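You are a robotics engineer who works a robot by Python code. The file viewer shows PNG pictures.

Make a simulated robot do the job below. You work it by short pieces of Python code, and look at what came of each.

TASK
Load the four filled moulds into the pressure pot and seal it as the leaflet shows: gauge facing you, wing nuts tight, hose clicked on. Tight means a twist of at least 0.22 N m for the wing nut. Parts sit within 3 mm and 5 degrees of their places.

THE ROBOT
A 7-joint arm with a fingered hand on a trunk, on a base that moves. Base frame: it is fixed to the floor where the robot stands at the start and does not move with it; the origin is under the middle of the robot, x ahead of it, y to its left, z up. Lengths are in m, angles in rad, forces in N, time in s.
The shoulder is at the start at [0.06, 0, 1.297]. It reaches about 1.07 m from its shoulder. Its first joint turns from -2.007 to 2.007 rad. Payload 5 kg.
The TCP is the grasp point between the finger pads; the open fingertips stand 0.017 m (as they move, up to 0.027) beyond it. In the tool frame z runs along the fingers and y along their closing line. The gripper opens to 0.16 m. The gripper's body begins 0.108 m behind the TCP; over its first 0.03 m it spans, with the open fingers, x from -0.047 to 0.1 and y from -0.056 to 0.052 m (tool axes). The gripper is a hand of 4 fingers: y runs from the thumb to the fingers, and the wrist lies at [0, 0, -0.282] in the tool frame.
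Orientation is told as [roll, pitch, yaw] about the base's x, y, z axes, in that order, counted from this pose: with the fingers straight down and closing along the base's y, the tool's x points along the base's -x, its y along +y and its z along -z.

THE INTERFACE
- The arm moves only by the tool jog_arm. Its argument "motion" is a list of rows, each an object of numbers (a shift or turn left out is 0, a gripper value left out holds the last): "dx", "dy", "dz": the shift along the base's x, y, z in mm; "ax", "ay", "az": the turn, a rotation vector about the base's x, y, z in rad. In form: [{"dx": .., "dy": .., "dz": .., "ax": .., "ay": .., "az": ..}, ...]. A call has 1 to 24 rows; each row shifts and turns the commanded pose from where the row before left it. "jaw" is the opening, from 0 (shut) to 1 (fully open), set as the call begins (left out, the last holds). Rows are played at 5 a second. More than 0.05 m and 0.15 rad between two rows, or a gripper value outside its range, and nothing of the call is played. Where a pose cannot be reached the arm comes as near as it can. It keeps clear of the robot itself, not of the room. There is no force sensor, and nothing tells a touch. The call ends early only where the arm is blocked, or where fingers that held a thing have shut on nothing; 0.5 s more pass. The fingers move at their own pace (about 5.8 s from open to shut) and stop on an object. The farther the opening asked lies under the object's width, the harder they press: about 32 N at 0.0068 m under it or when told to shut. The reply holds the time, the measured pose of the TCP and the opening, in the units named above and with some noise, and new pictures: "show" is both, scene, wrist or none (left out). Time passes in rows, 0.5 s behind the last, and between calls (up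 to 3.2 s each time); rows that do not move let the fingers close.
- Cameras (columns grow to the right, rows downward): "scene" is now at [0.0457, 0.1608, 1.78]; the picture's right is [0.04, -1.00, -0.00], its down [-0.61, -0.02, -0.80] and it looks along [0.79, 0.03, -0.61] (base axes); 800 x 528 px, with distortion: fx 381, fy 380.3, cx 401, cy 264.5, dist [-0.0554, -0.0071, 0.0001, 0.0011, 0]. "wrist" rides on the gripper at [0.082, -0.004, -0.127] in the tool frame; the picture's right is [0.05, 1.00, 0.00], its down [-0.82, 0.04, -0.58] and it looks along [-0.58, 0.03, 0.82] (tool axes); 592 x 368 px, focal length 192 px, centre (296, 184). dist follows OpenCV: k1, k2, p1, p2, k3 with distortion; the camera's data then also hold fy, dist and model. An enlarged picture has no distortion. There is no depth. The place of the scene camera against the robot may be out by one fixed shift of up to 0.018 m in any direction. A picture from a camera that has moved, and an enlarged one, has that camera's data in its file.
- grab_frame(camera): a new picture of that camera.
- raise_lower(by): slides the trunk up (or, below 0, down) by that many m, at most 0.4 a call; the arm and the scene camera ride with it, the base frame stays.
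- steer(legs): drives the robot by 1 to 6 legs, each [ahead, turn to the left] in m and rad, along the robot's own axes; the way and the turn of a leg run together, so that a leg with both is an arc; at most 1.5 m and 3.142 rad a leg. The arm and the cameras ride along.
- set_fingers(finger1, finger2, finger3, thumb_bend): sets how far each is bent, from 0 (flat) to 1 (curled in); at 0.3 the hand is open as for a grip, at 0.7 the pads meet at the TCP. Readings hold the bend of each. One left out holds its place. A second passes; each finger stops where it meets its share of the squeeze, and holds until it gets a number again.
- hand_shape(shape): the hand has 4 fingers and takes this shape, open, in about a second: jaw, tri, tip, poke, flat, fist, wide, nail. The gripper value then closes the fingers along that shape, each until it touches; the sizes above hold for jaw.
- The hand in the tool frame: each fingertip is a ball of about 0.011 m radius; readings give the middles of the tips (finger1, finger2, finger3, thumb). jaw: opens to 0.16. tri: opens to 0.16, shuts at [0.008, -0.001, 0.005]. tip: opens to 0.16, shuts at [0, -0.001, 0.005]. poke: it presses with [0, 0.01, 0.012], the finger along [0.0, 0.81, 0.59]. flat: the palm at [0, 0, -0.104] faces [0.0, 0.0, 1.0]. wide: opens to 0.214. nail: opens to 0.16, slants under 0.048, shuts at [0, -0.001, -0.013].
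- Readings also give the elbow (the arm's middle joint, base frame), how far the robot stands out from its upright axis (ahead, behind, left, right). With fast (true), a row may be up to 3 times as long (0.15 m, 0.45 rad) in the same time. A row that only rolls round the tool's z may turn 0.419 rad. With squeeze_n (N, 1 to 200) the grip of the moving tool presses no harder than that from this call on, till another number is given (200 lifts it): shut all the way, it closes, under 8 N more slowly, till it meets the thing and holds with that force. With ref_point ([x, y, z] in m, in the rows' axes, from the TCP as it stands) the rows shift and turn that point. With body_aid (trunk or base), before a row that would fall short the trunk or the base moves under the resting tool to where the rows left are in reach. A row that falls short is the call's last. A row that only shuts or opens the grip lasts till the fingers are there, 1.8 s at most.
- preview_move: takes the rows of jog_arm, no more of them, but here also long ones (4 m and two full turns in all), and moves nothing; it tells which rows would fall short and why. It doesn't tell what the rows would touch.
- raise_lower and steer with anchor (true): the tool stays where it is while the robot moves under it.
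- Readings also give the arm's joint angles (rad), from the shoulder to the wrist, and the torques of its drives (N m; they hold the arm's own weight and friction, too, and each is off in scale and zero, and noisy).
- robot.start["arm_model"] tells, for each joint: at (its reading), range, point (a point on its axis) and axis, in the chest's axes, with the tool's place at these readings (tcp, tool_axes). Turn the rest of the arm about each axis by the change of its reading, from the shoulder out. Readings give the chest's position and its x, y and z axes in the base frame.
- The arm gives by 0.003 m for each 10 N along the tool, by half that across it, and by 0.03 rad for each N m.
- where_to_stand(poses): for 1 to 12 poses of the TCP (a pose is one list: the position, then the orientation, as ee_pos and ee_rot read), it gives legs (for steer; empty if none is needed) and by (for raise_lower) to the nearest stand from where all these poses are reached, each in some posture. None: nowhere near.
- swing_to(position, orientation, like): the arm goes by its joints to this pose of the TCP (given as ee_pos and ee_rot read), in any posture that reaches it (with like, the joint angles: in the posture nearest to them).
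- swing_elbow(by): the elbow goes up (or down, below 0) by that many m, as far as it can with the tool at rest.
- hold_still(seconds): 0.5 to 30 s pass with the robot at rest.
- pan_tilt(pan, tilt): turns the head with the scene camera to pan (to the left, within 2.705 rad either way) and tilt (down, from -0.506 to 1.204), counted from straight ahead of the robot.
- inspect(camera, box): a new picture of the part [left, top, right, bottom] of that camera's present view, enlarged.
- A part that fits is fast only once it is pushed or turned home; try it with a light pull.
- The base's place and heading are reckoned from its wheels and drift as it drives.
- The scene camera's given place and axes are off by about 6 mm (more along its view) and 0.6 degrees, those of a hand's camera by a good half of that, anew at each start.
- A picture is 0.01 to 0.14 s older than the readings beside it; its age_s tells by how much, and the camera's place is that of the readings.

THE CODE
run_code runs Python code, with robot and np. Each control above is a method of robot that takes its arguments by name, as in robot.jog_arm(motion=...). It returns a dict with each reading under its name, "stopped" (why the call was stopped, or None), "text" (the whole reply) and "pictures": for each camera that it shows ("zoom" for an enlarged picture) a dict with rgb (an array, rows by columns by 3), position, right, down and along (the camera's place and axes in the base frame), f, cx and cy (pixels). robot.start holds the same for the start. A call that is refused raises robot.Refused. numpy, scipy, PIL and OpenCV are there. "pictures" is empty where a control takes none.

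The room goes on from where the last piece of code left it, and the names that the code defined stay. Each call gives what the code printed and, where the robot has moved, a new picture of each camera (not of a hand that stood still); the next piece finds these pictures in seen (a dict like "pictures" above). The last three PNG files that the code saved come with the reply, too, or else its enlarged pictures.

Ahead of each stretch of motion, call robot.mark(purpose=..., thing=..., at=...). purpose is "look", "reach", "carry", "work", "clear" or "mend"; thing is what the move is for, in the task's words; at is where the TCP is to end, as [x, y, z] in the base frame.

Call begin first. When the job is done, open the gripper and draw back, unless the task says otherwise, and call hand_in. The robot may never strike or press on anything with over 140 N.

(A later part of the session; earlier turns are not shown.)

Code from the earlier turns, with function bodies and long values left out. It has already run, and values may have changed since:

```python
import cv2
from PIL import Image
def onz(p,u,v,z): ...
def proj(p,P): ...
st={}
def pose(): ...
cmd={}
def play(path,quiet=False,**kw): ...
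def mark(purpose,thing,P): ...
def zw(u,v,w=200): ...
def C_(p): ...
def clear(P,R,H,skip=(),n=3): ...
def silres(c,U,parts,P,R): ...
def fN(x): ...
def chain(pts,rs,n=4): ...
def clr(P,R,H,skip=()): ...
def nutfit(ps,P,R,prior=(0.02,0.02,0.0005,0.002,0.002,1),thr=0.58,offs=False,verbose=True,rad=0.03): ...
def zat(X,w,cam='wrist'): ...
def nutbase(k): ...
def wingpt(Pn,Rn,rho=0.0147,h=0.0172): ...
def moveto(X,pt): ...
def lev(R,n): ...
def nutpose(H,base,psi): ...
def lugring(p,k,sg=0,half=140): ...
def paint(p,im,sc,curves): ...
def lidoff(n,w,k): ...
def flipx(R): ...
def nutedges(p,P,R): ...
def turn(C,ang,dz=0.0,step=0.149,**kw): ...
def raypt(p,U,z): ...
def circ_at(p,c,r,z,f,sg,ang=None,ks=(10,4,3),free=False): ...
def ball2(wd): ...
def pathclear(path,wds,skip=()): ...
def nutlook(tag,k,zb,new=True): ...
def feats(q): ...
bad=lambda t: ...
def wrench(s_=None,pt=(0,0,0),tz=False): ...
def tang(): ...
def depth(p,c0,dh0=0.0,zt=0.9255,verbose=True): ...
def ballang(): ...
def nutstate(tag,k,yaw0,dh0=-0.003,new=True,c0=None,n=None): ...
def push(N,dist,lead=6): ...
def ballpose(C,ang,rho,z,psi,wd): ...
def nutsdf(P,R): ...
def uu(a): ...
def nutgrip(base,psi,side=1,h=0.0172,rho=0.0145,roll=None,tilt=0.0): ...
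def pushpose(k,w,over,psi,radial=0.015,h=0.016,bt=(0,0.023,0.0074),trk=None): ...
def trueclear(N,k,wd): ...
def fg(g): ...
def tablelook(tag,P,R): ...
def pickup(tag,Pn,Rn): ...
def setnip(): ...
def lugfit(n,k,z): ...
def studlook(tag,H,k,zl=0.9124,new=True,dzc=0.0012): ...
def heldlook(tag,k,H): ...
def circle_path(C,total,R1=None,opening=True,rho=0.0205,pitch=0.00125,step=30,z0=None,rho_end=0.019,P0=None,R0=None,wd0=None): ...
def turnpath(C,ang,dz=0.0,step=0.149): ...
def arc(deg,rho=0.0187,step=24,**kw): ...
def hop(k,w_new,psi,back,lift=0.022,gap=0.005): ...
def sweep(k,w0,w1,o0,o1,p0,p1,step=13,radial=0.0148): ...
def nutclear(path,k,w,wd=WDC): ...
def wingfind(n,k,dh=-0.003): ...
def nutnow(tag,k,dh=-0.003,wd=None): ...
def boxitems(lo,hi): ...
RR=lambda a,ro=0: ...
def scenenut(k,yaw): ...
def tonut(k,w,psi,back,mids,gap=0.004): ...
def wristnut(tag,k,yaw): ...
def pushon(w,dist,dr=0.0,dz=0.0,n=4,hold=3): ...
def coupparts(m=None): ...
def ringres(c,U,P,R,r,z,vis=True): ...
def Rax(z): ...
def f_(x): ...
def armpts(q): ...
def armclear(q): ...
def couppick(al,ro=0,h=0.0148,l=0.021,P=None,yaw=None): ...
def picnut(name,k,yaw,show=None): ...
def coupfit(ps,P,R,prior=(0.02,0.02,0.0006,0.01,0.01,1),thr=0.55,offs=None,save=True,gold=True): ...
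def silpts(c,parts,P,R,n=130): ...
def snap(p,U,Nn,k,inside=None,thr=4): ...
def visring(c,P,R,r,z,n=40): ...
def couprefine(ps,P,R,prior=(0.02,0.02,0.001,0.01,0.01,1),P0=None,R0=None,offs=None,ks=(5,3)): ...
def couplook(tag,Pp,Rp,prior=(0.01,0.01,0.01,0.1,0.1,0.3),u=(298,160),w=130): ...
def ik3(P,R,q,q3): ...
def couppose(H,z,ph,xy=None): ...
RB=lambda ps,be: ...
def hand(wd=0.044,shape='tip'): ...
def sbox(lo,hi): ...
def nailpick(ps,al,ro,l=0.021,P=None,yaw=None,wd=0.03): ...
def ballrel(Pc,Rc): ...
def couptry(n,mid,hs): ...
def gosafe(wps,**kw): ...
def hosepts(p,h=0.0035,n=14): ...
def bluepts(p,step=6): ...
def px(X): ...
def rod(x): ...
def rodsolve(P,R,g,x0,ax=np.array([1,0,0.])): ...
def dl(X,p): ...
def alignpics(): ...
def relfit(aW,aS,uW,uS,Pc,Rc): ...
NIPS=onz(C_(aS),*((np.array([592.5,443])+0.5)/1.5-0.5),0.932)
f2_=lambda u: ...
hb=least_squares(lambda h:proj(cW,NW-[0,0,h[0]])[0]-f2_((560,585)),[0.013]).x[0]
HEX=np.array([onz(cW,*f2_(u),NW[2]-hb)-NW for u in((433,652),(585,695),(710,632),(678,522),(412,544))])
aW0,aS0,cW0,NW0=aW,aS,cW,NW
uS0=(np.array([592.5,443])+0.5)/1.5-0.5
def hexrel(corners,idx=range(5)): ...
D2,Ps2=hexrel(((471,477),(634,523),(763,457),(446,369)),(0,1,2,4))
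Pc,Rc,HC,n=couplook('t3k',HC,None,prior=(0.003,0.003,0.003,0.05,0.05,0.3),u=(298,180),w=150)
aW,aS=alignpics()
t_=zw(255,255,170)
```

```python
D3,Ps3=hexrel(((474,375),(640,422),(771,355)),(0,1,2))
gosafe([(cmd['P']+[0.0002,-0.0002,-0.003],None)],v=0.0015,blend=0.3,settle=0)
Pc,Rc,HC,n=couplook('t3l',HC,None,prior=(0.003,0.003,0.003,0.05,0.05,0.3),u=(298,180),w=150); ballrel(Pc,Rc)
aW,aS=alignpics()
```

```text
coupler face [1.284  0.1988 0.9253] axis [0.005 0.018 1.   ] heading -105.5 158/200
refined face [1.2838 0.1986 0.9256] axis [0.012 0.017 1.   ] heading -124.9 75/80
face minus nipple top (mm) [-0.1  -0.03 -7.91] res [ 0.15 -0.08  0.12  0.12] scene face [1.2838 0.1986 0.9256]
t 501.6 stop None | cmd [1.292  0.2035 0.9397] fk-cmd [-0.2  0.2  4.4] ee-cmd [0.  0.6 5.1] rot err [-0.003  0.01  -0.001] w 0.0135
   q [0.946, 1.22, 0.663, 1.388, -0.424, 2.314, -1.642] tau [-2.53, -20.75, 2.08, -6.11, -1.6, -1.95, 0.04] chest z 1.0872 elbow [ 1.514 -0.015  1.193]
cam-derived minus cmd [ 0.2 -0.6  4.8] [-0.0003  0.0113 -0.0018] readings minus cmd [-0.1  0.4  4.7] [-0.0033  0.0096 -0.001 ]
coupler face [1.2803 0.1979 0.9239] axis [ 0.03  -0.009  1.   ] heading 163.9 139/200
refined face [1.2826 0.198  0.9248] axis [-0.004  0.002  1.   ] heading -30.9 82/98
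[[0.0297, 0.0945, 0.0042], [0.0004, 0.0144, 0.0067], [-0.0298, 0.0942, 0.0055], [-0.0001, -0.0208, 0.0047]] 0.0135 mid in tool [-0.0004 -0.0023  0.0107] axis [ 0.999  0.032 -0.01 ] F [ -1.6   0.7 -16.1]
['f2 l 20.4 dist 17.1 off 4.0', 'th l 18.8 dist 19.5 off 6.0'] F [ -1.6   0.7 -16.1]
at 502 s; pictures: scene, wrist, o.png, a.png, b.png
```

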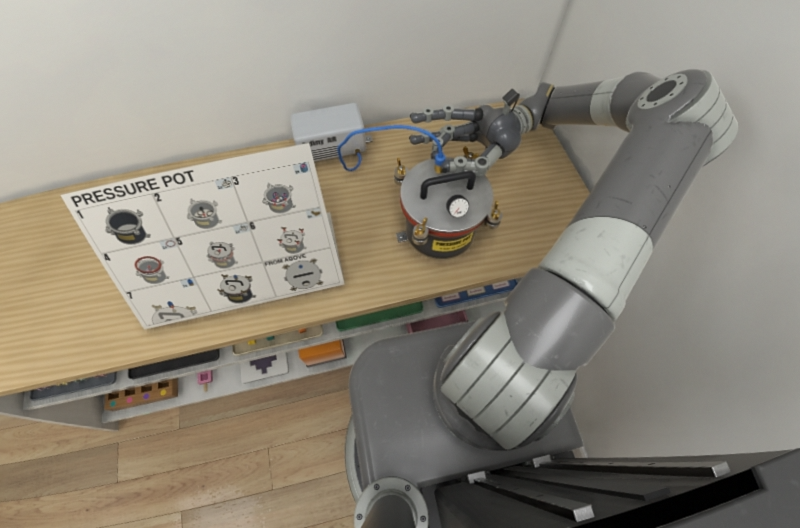

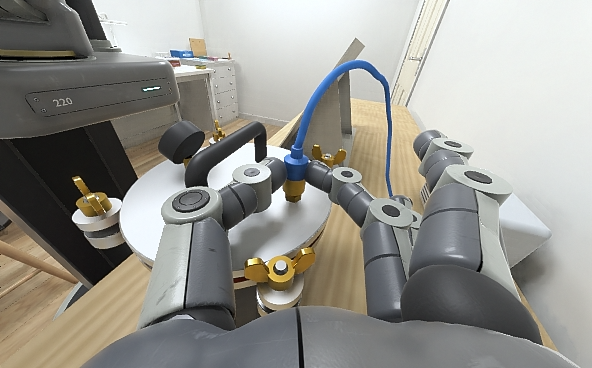

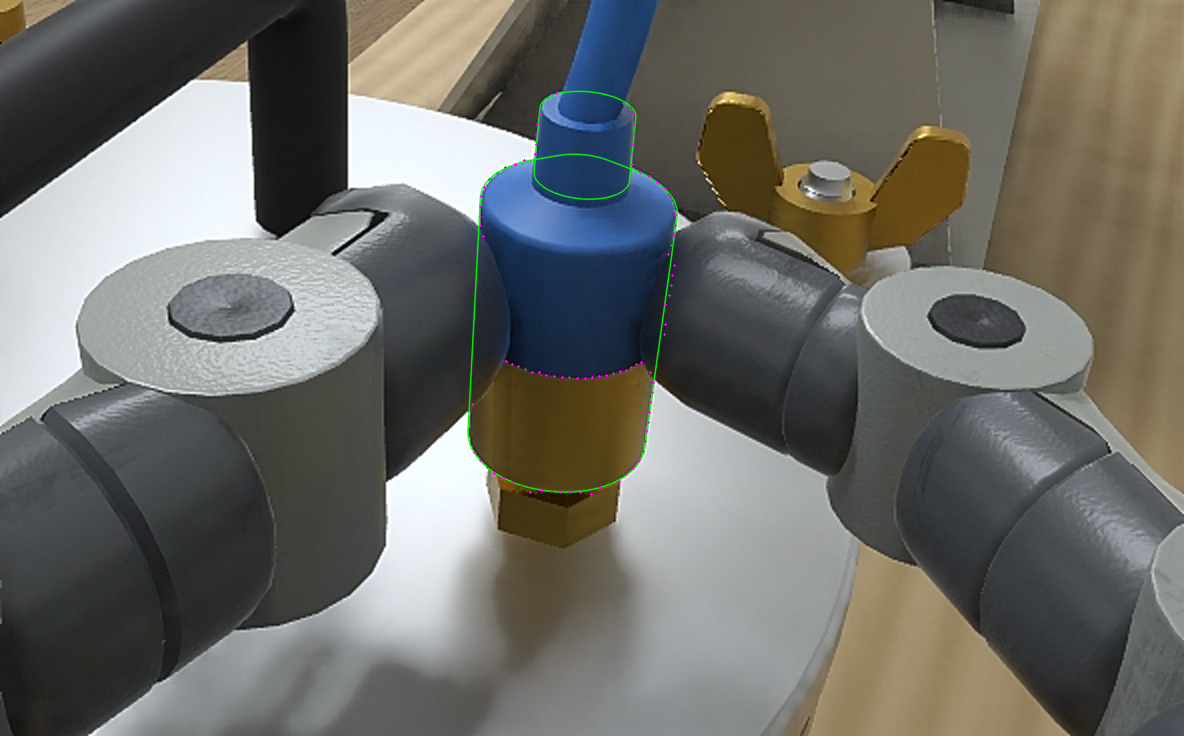

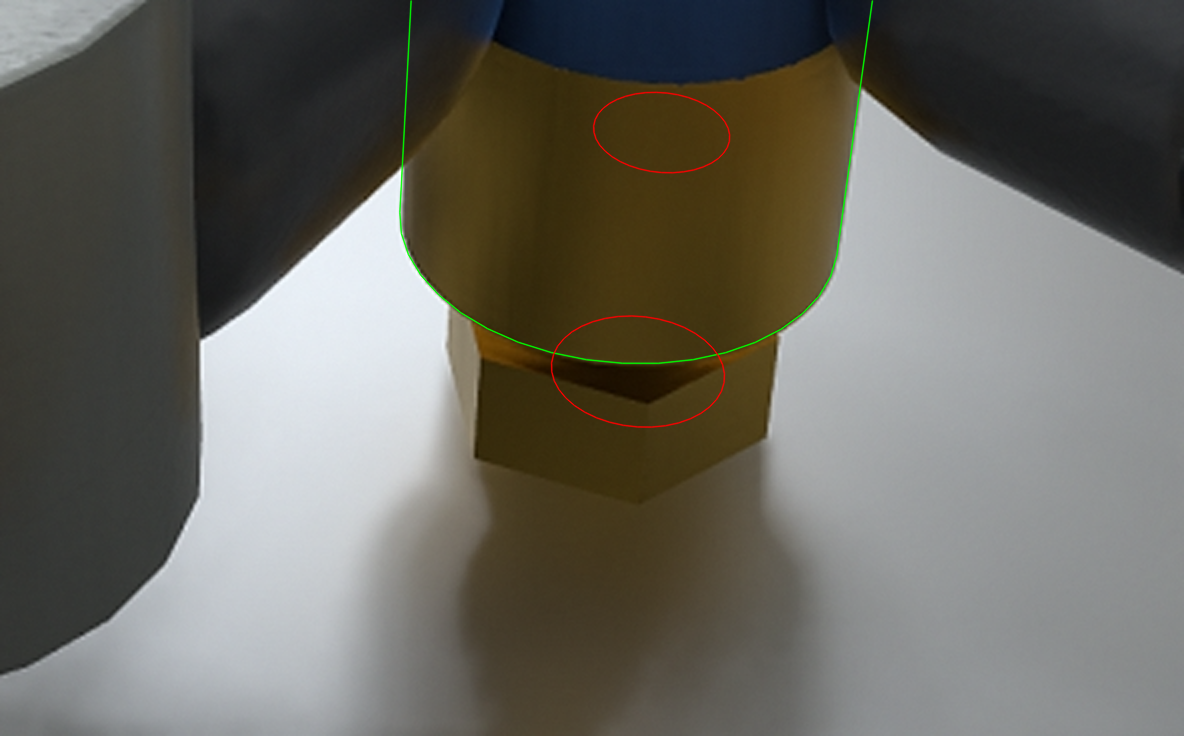

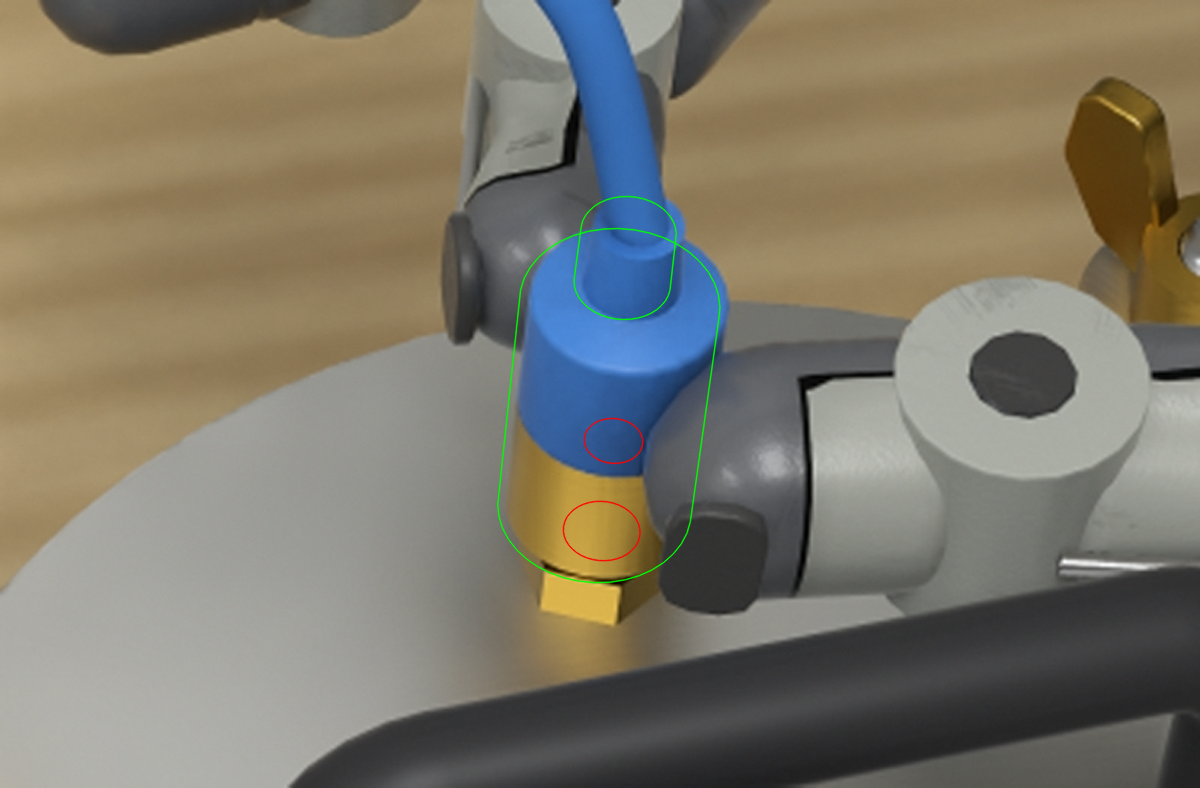

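```python
def hexrel(corners,idx=range(5),dz=0):
    cW=C_(aW); N=np.mean([onz(cW,*f2_(u),NW0[2]-hb-dz)-HEX[i]+[0,0,dz] for i,u in zip(idx,corners)],0)
    return relfit(aW,aS,proj(cW,N)[0],proj(C_(aS),NIPS)[0],Pc,Rc)
D4,_=hexrel(((482,356),(648,404),(779,336)),(0,1,2)); D4b,_=hexrel(((475,457),(639,503),(767,437)),(0,1,2),0.006)
gosafe([(cmd['P']+[0.0002,0,-0.004],None)],v=0.0015,blend=0.3,settle=0)
Pc,Rc,HC,n=couplook('t3m',HC,None,prior=(0.003,0.003,0.003,0.05,0.05,0.3),u=(298,180),w=150); ballrel(Pc,Rc)
aW,aS=alignpics()
```

```text
coupler face [1.284  0.199  0.9239] axis [-0.006  0.005  1.   ] heading -35.8 171/200
refined face [1.2838 0.1988 0.9242] axis [-0.002  0.003  1.   ] heading -58.4 74/78
face minus nipple top (mm) [-0.06  0.05 -9.04] res [ 0.22 -0.11  0.16  0.17] scene face [1.2838 0.1988 0.9242]
coupler face [1.284  0.199  0.9239] axis [-0.006  0.005  1.   ] heading -35.8 171/200
refined face [1.2838 0.1988 0.9242] axis [-0.002  0.003  1.   ] heading -58.4 74/78
face minus nipple top (mm) [-0.04  0.04 -9.06] res [ 0.23 -0.12  0.18  0.19] scene face [1.2838 0.1988 0.9242]
t 502.6 stop None | cmd [1.2922 0.2035 0.9357] fk-cmd [0.3 0.5 4.6] ee-cmd [-1.  -0.4  4.2] rot err [-0.     0.011 -0.002] w 0.0131
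   q [0.946, 1.229, 0.663, 1.382, -0.428, 2.313, -1.646] tau [-1.83, -20.88, 1.06, -6.04, -2.34, -2.34, -0.03] chest z 1.0871 elbow [ 1.515 -0.019  1.188]
cam-derived minus cmd [ 0.2 -0.1  3.6] [ 0.0003  0.0123 -0.0022] readings minus cmd [-0.3  0.   4.4] [-0.0002  0.0111 -0.0018]
coupler face [1.2828 0.1969 0.9199] axis [-0.028  0.033  0.999] heading -49.0 136/200
refined face [1.282  0.1982 0.9201] axis [ 0.005 -0.     1.   ] heading 175.3 74/88
[[0.0297, 0.0945, 0.0042], [-0.0004, 0.0148, 0.0059], [-0.0298, 0.0942, 0.0055], [-0.0004, -0.0193, 0.0033]] 0.0131 mid in tool [-0.0005 -0.0019  0.0111] axis [ 0.999  0.029 -0.017] F [  0.   -1.3 -17.5]
['f2 l 19.7 dist 17.5 off 5.2', 'th l 18.8 dist 19.1 off 7.8'] F [  0.   -1.3 -17.5]
at 503 s; pictures: scene, wrist, o.png, a.png, b.png
```

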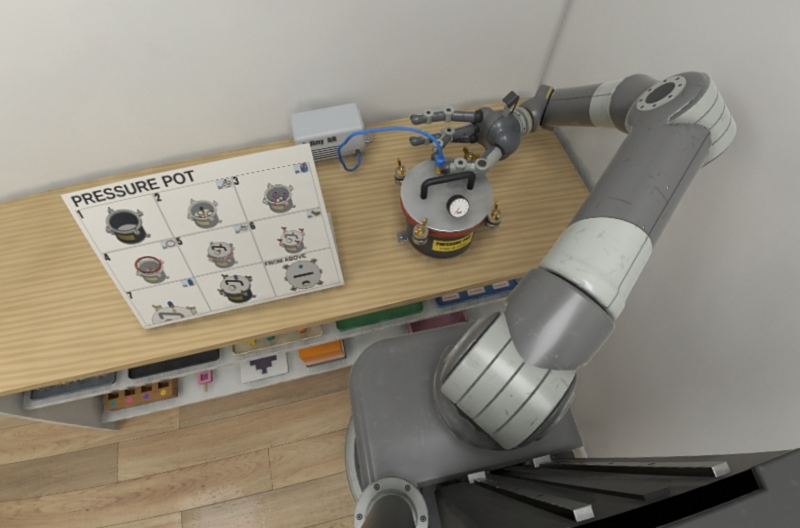

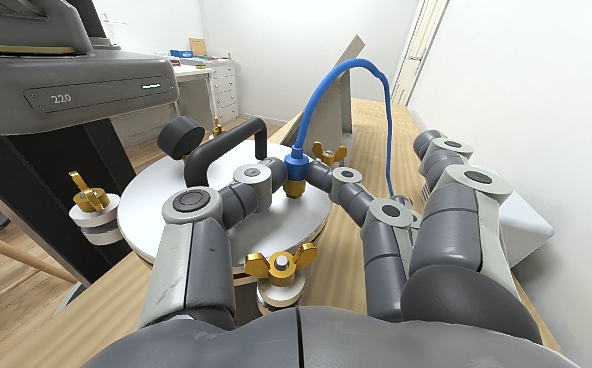

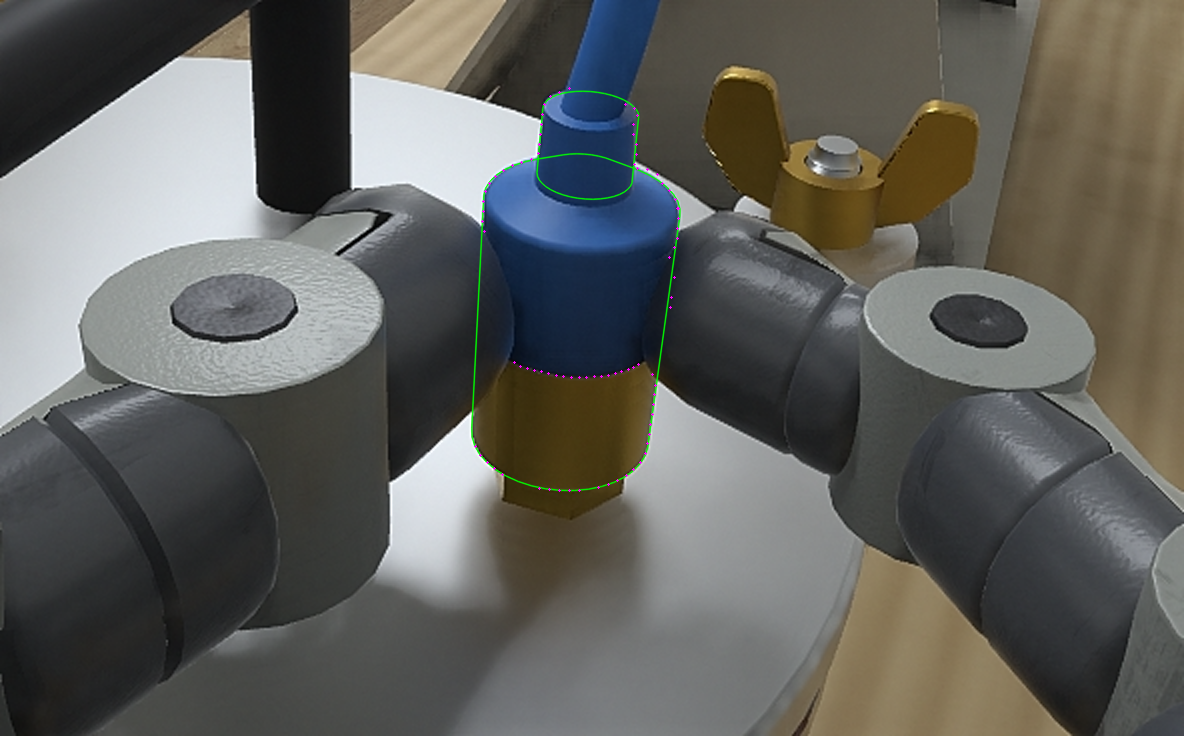

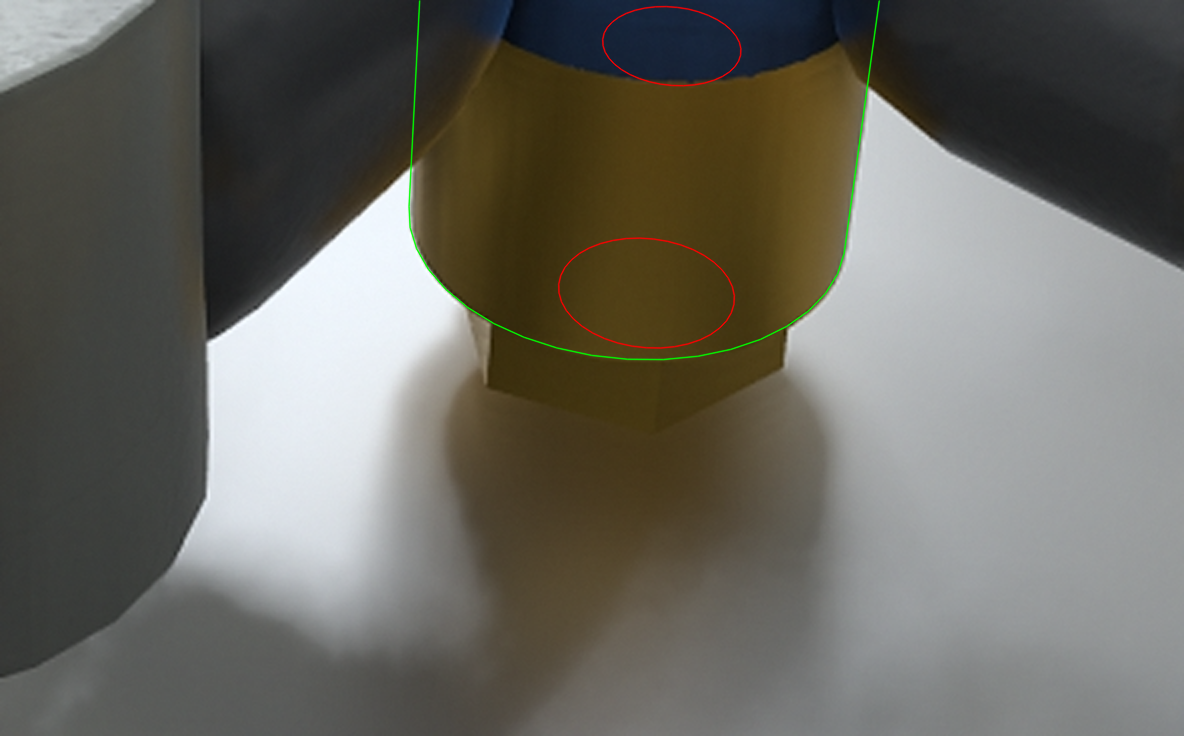

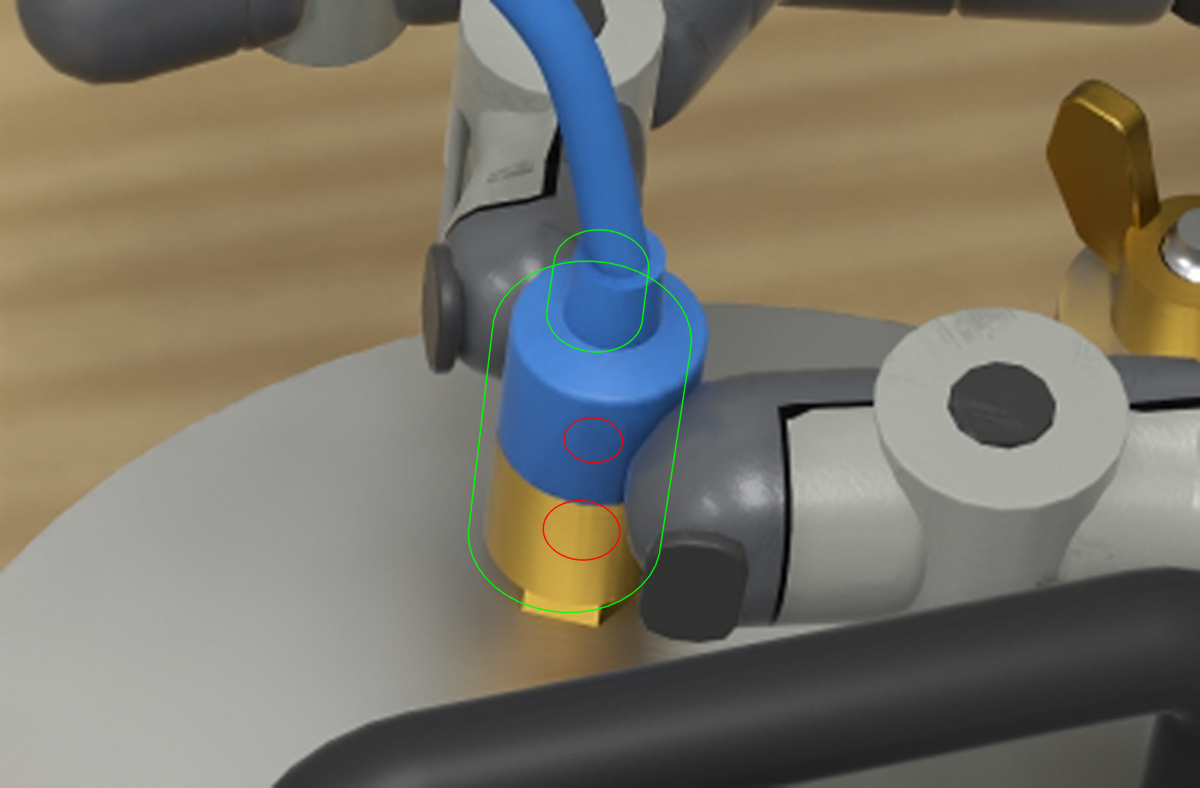

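```python
D5,Ps5=hexrel(((488,386),(654,434),(783,368)),(0,1,2),0.006)
zseat=pose()[0][2]; print(zseat)
if D5[2]<-0.0126:
    mark('work','hose coupler',np.r_[cmd['P'][:2],zseat+0.0015])
    gosafe([(cmd['P']-[0,0,0.001],None),(np.r_[cmd['P'][:2]+[-0.0003,0.0002],zseat+0.0014],None)],v=0.0015,blend=0.3,settle=0)
    Pc,Rc,HC,n=couplook('t3n',HC,None,prior=(0.003,0.003,0.003,0.05,0.05,0.3),u=(298,180),w=150); ballrel(Pc,Rc)
    aW,aS=alignpics()
```

```text
coupler face [1.2841 0.1986 0.9201] axis [0.001 0.003 1.   ] heading -116.4 168/200
refined face [1.284  0.1987 0.92  ] axis [0.006 0.001 1.   ] heading -167.2 73/79
face minus nipple top (mm) [  0.05  -0.05 -13.17] res [ 0.11 -0.05  0.08  0.09] scene face [1.284  0.1987 0.92  ]
0.9401281030291175
t 504.0 stop None | cmd [1.2919 0.2037 0.9415] fk-cmd [-0.2 -0.6 -0.2] ee-cmd [-0.5  0.7  0.1] rot err [ 0.001  0.005 -0.001] w 0.013
   q [0.946, 1.222, 0.663, 1.388, -0.426, 2.307, -1.642] tau [-1.25, -24.8, 5.77, -5.77, 0.48, 1.07, 0.03] chest z 1.0872 elbow [ 1.518 -0.014  1.19 ]
cam-derived minus cmd [-0.  -0.7 -1.4] [ 0.0007  0.0077 -0.0008] readings minus cmd [-0.3  0.1 -0. ] [ 0.0009  0.0047 -0.0012]
coupler face [1.2835 0.1971 0.921 ] axis [-0.061  0.031  0.998] heading -27.3 126/200
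refined face [1.282  0.1983 0.921 ] axis [-0.007  0.001  1.   ] heading -5.9 75/91
[[0.0297, 0.0945, 0.0042], [-0.0004, 0.0148, 0.0059], [-0.0298, 0.0942, 0.0055], [-0.0004, -0.0193, 0.0033]] 0.013 mid in tool [-0.0007 -0.0019  0.011 ] axis [ 0.999  0.033 -0.012] F [-0.2 -1.3 -3.4]
['f2 l 20.0 dist 17.4 off 5.1', 'th l 18.9 dist 19.1 off 7.7'] F [-0.2 -1.3 -3.4]
at 504 s; pictures: scene, wrist, o.png, a.png, b.png
```

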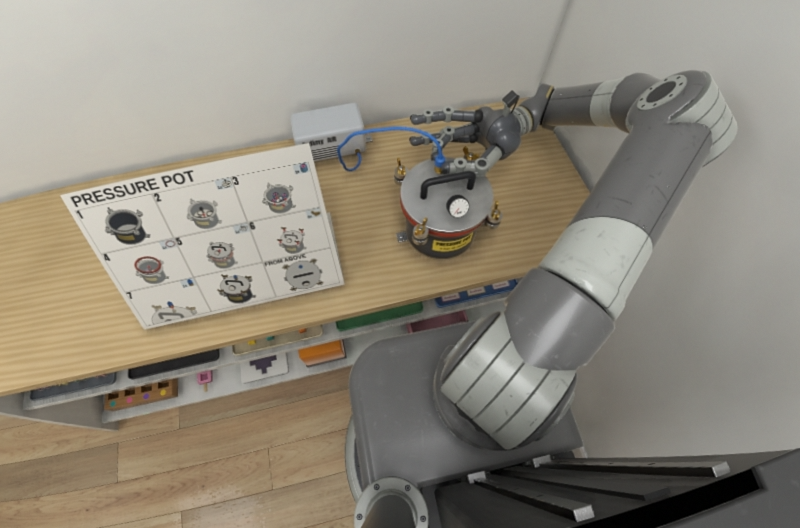

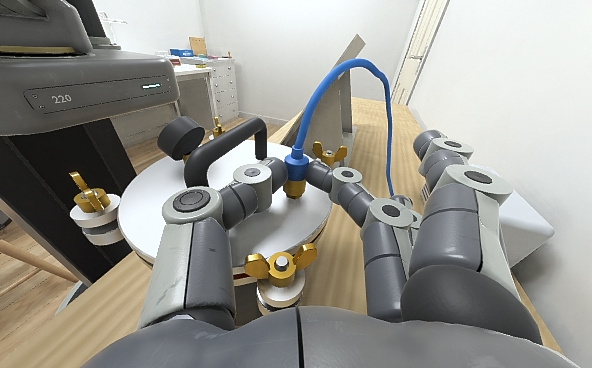

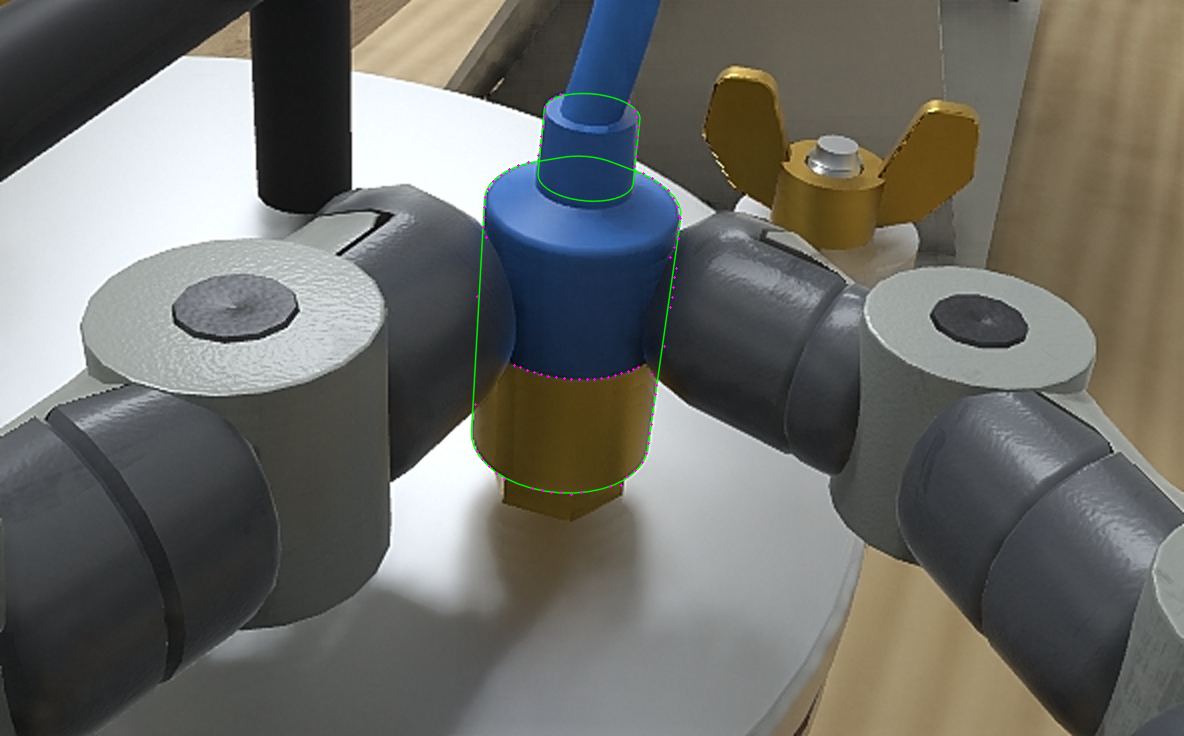

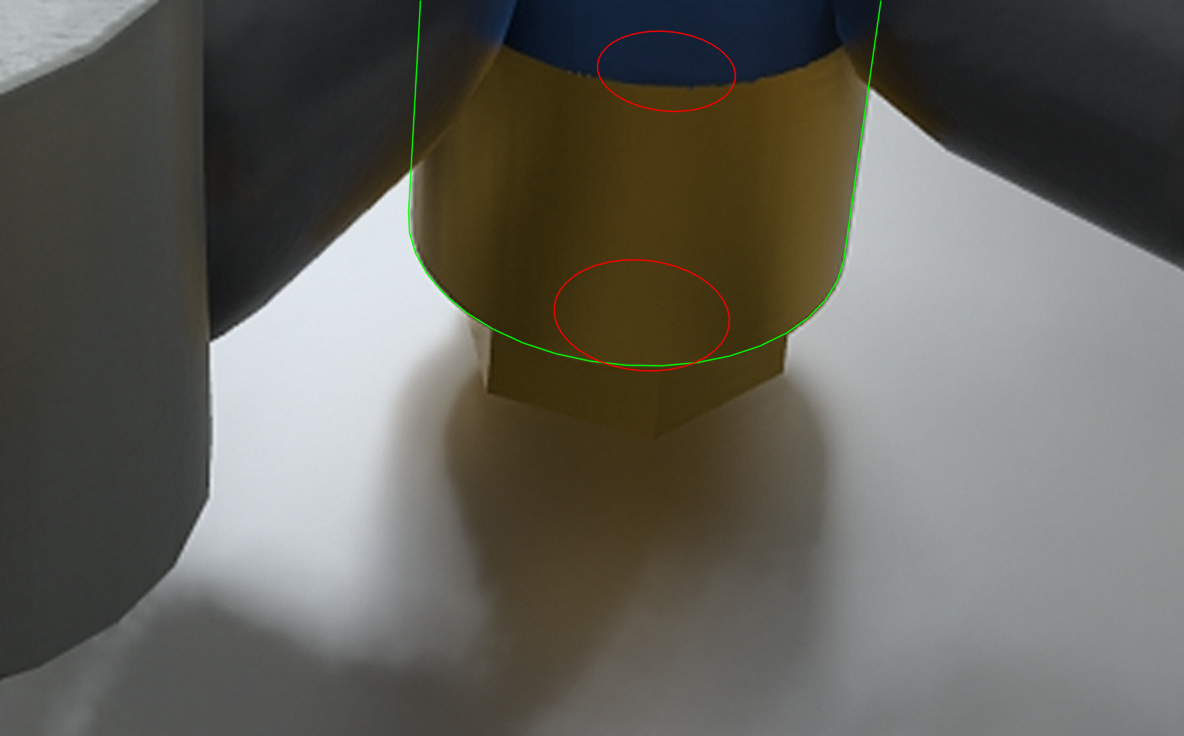

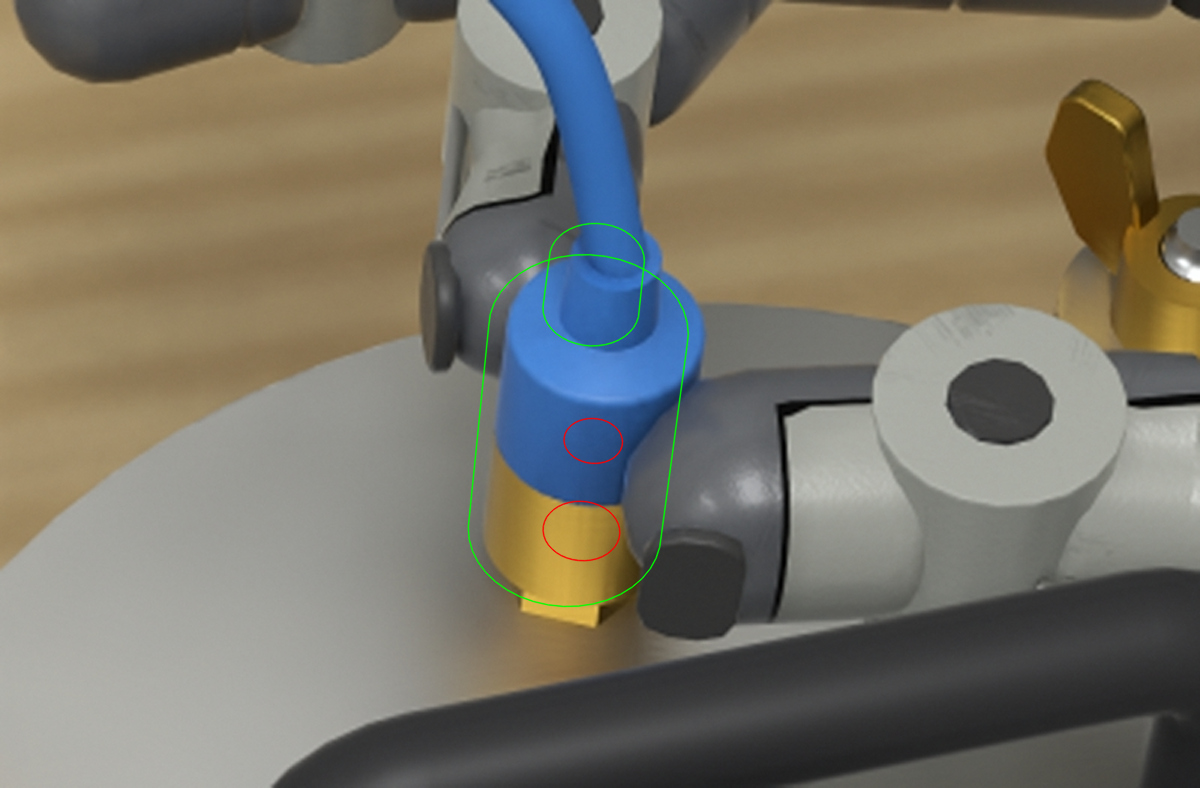

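```python
Pn=cmd['P'].copy()
play([(Pn+[0,0,0.001],cmd['R']),(Pn+[0,0,0.0021],cmd['R'])])
Pc,Rc,HC,n=couplook('t3o',HC,None,prior=(0.003,0.003,0.003,0.05,0.05,0.3),u=(298,180),w=150); ballrel(Pc,Rc)
aW,aS=alignpics()
```

```text
t 504.5 stop None | cmd [1.2919 0.2037 0.9436] fk-cmd [ 0.3 -0.9 -1.4] ee-cmd [-0.4  0.6 -1.7] rot err [ 0.003  0.001 -0.001] w 0.013
   q [0.948, 1.218, 0.663, 1.391, -0.424, 2.304, -1.641] tau [-0.59, -27.55, 6.62, -5.84, 1.82, 3.01, 0.09] chest z 1.0871 elbow [ 1.514 -0.015  1.194]
cam-derived minus cmd [ 0.  -1.  -4.4] [ 0.0033  0.0019 -0.0008] readings minus cmd [-0.1 -0.2 -1.6] [ 0.0026  0.001  -0.0015]
coupler face [1.2823 0.1968 0.9201] axis [-0.042  0.03   0.999] heading -35.8 131/200
refined face [1.2822 0.1981 0.9207] axis [-0.01  -0.003  1.   ] heading 19.9 79/92
[[0.0297, 0.0945, 0.0042], [-0.0004, 0.0148, 0.0059], [-0.0298, 0.0942, 0.0055], [-0.0004, -0.0193, 0.0033]] 0.013 mid in tool [-0.0011 -0.0018  0.0111] axis [ 0.999  0.031 -0.013] F [ 2.2 -2.   4.5]
['f2 l 20.3 dist 17.4 off 5.1', 'th l 19.3 dist 19.1 off 7.7'] F [ 2.2 -2.   4.5]
at 505 s; pictures: scene, wrist, o.png, a.png, b.png
```

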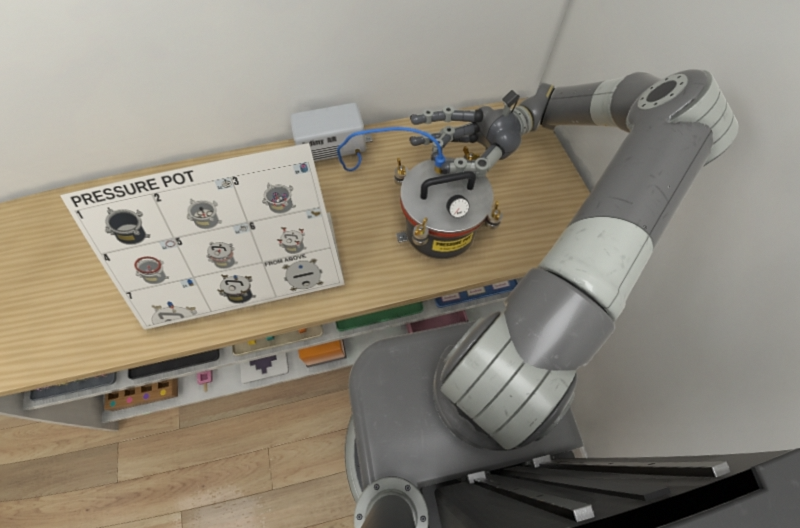

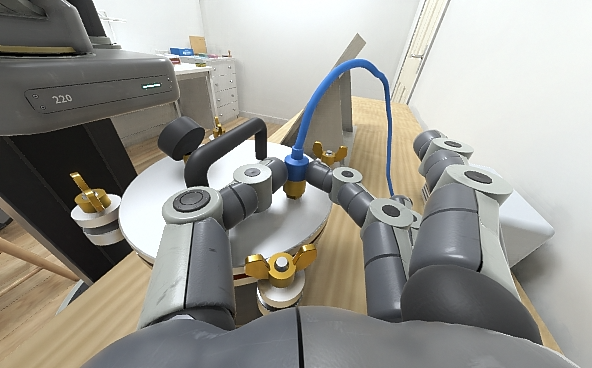

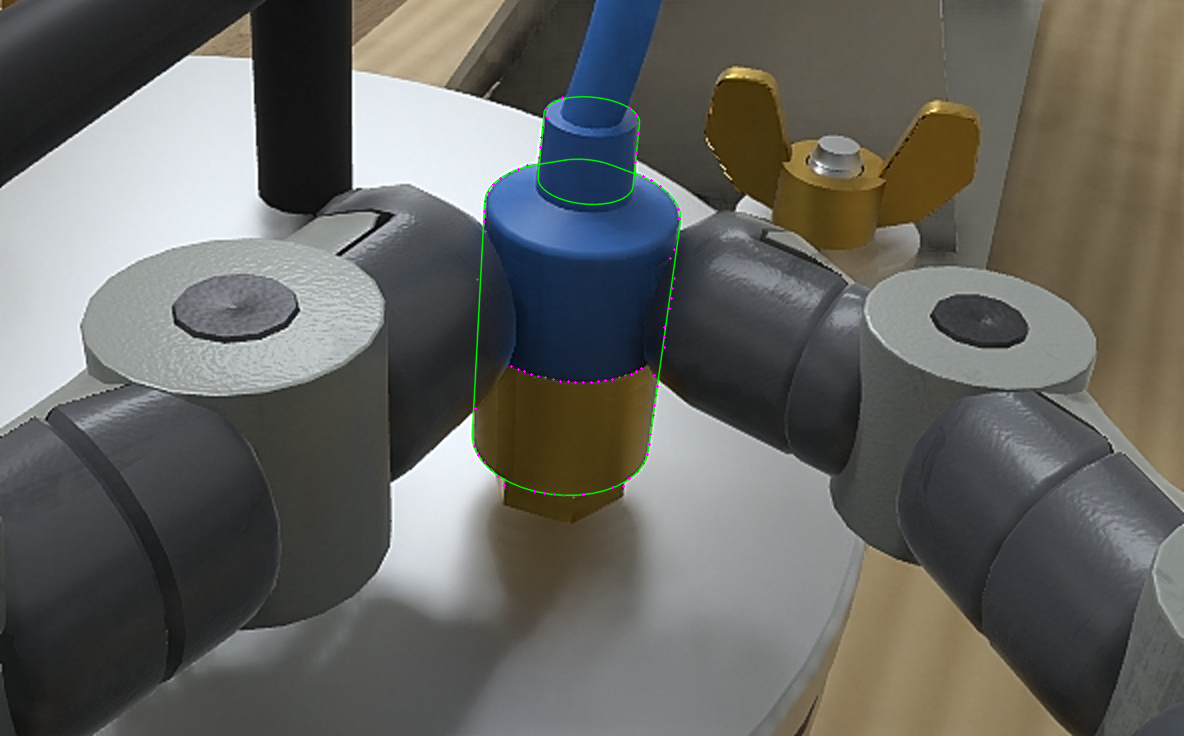

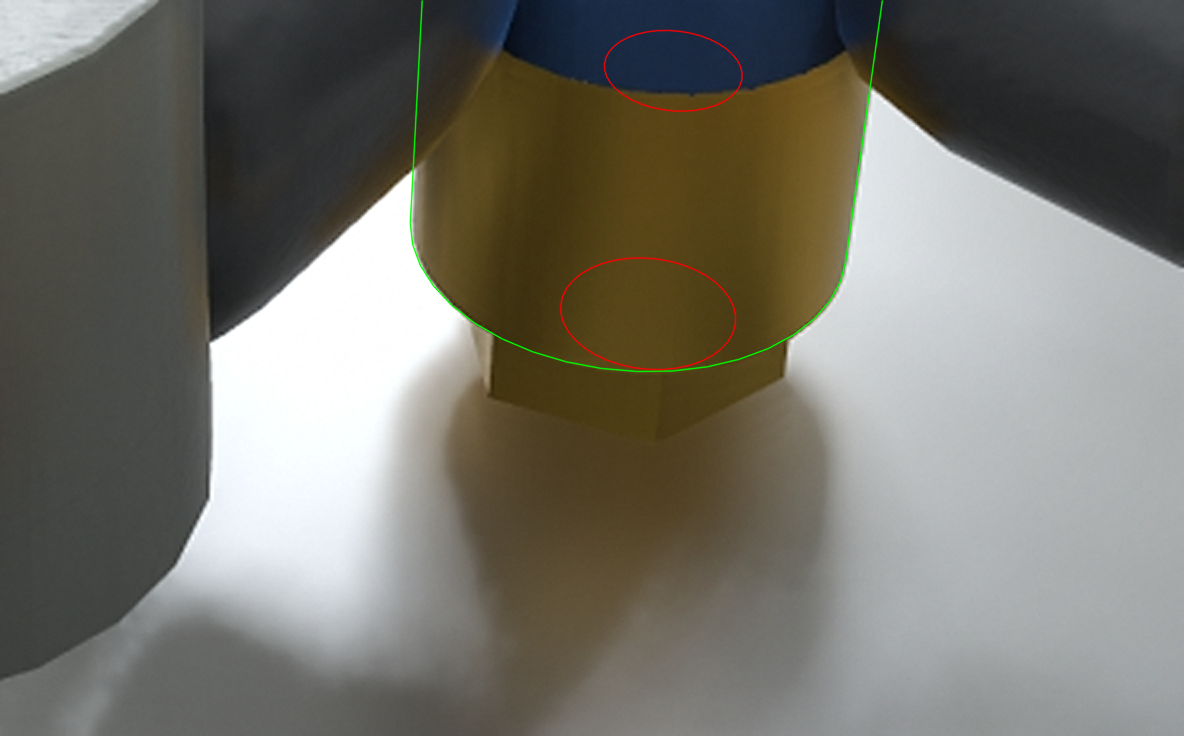

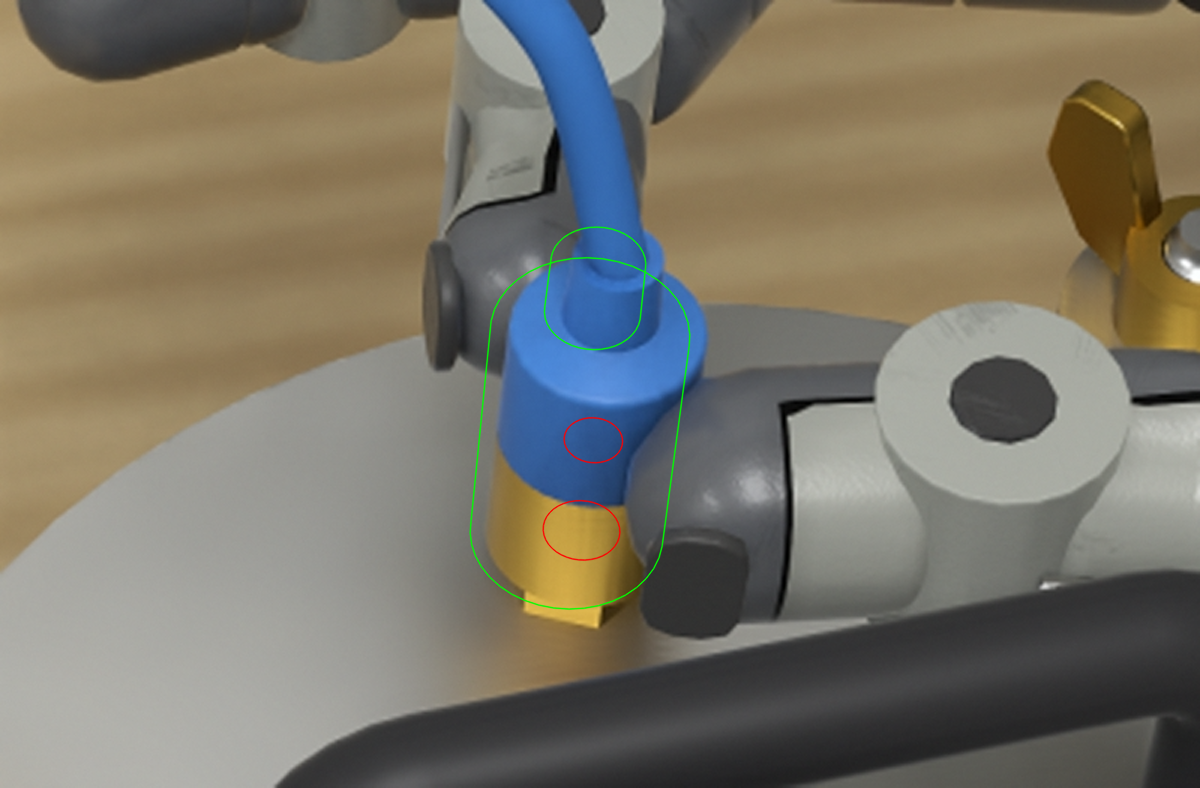

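```python
Rn=cmd['R'].copy(); Pn=cmd['P']-[0,0,0.0017]; bk=uu(18.5)
PEND=np.array([1.39,0.20,1.10])
print(clear(Pn,Rn,hand(0.029,'tip'),('nipple','rackin'),4))
mark('clear','hose coupler',PEND)
play([(Pn,Rn)]*5,jaw=0.029/0.16)
print(st['fingertips'],st['bend'],wrench()[0].round(1))
if st['gripper_width']<0.026:
    play([(Pn,Rn)]*2); print(st['fingertips'],st['bend'],wrench()[0].round(1))
Pc,Rc,HC,n=couplook('t3p',Pc,Rc,prior=(0.003,0.003,0.003,0.05,0.05,0.3),u=(298,180),w=150); ballrel(Pc,Rc)
```

```text
[(6, 'handle', 'th'), (12, 'nutBR', 'th'), (13, 'lid', 'th'), (21, 'gasket', 'th')]
t 506.0 stop None | cmd [1.2919 0.2037 0.9419] fk-cmd [ 0.4 -1.3  0.4] ee-cmd [-0.1 -2.  -0.4] rot err [ 0.     0.003 -0.   ] w 0.0291
   q [0.948, 1.218, 0.663, 1.391, -0.426, 2.306, -1.642] tau [-1.71, -25.6, 6.09, -6.9, 1.29, 1.68, -0.05] chest z 1.0873 elbow [ 1.514 -0.016  1.192]
[[0.0295, 0.1248, -0.0139], [0.0003, 0.0259, 0.006], [-0.0296, 0.123, -0.0137], [-0.0001, -0.0272, 0.0044]] [0.02, 0.63, 0.04, 0.63] [ 0.5  1.1 -1.2]
cam-derived minus cmd [ 0.4 -2.1 -1.2] [ 0.0014  0.0038 -0.0014] readings minus cmd [ 0.1 -1.6 -0. ] [ 0.0002  0.0028 -0.0004]
coupler face [1.2798 0.1966 0.9197] axis [0.013 0.017 1.   ] heading -126.5 142/200
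refined face [1.2823 0.1977 0.921 ] axis [-0.012 -0.002  1.   ] heading 7.7 111/113
[[0.0295, 0.1248, -0.0139], [0.0003, 0.0259, 0.006], [-0.0296, 0.123, -0.0137], [-0.0001, -0.0272, 0.0044]] 0.0291 mid in tool [-0.0013 -0.0009  0.0109] axis [ 0.999  0.032 -0.009] F [ 0.5  1.1 -1.2]
['f2 l 21.5 dist 27.2 off 4.9', 'th l 19.4 dist 27.1 off 6.5'] F [ 0.5  1.1 -1.2]
at 506 s; pictures: scene, wrist, o.png
```

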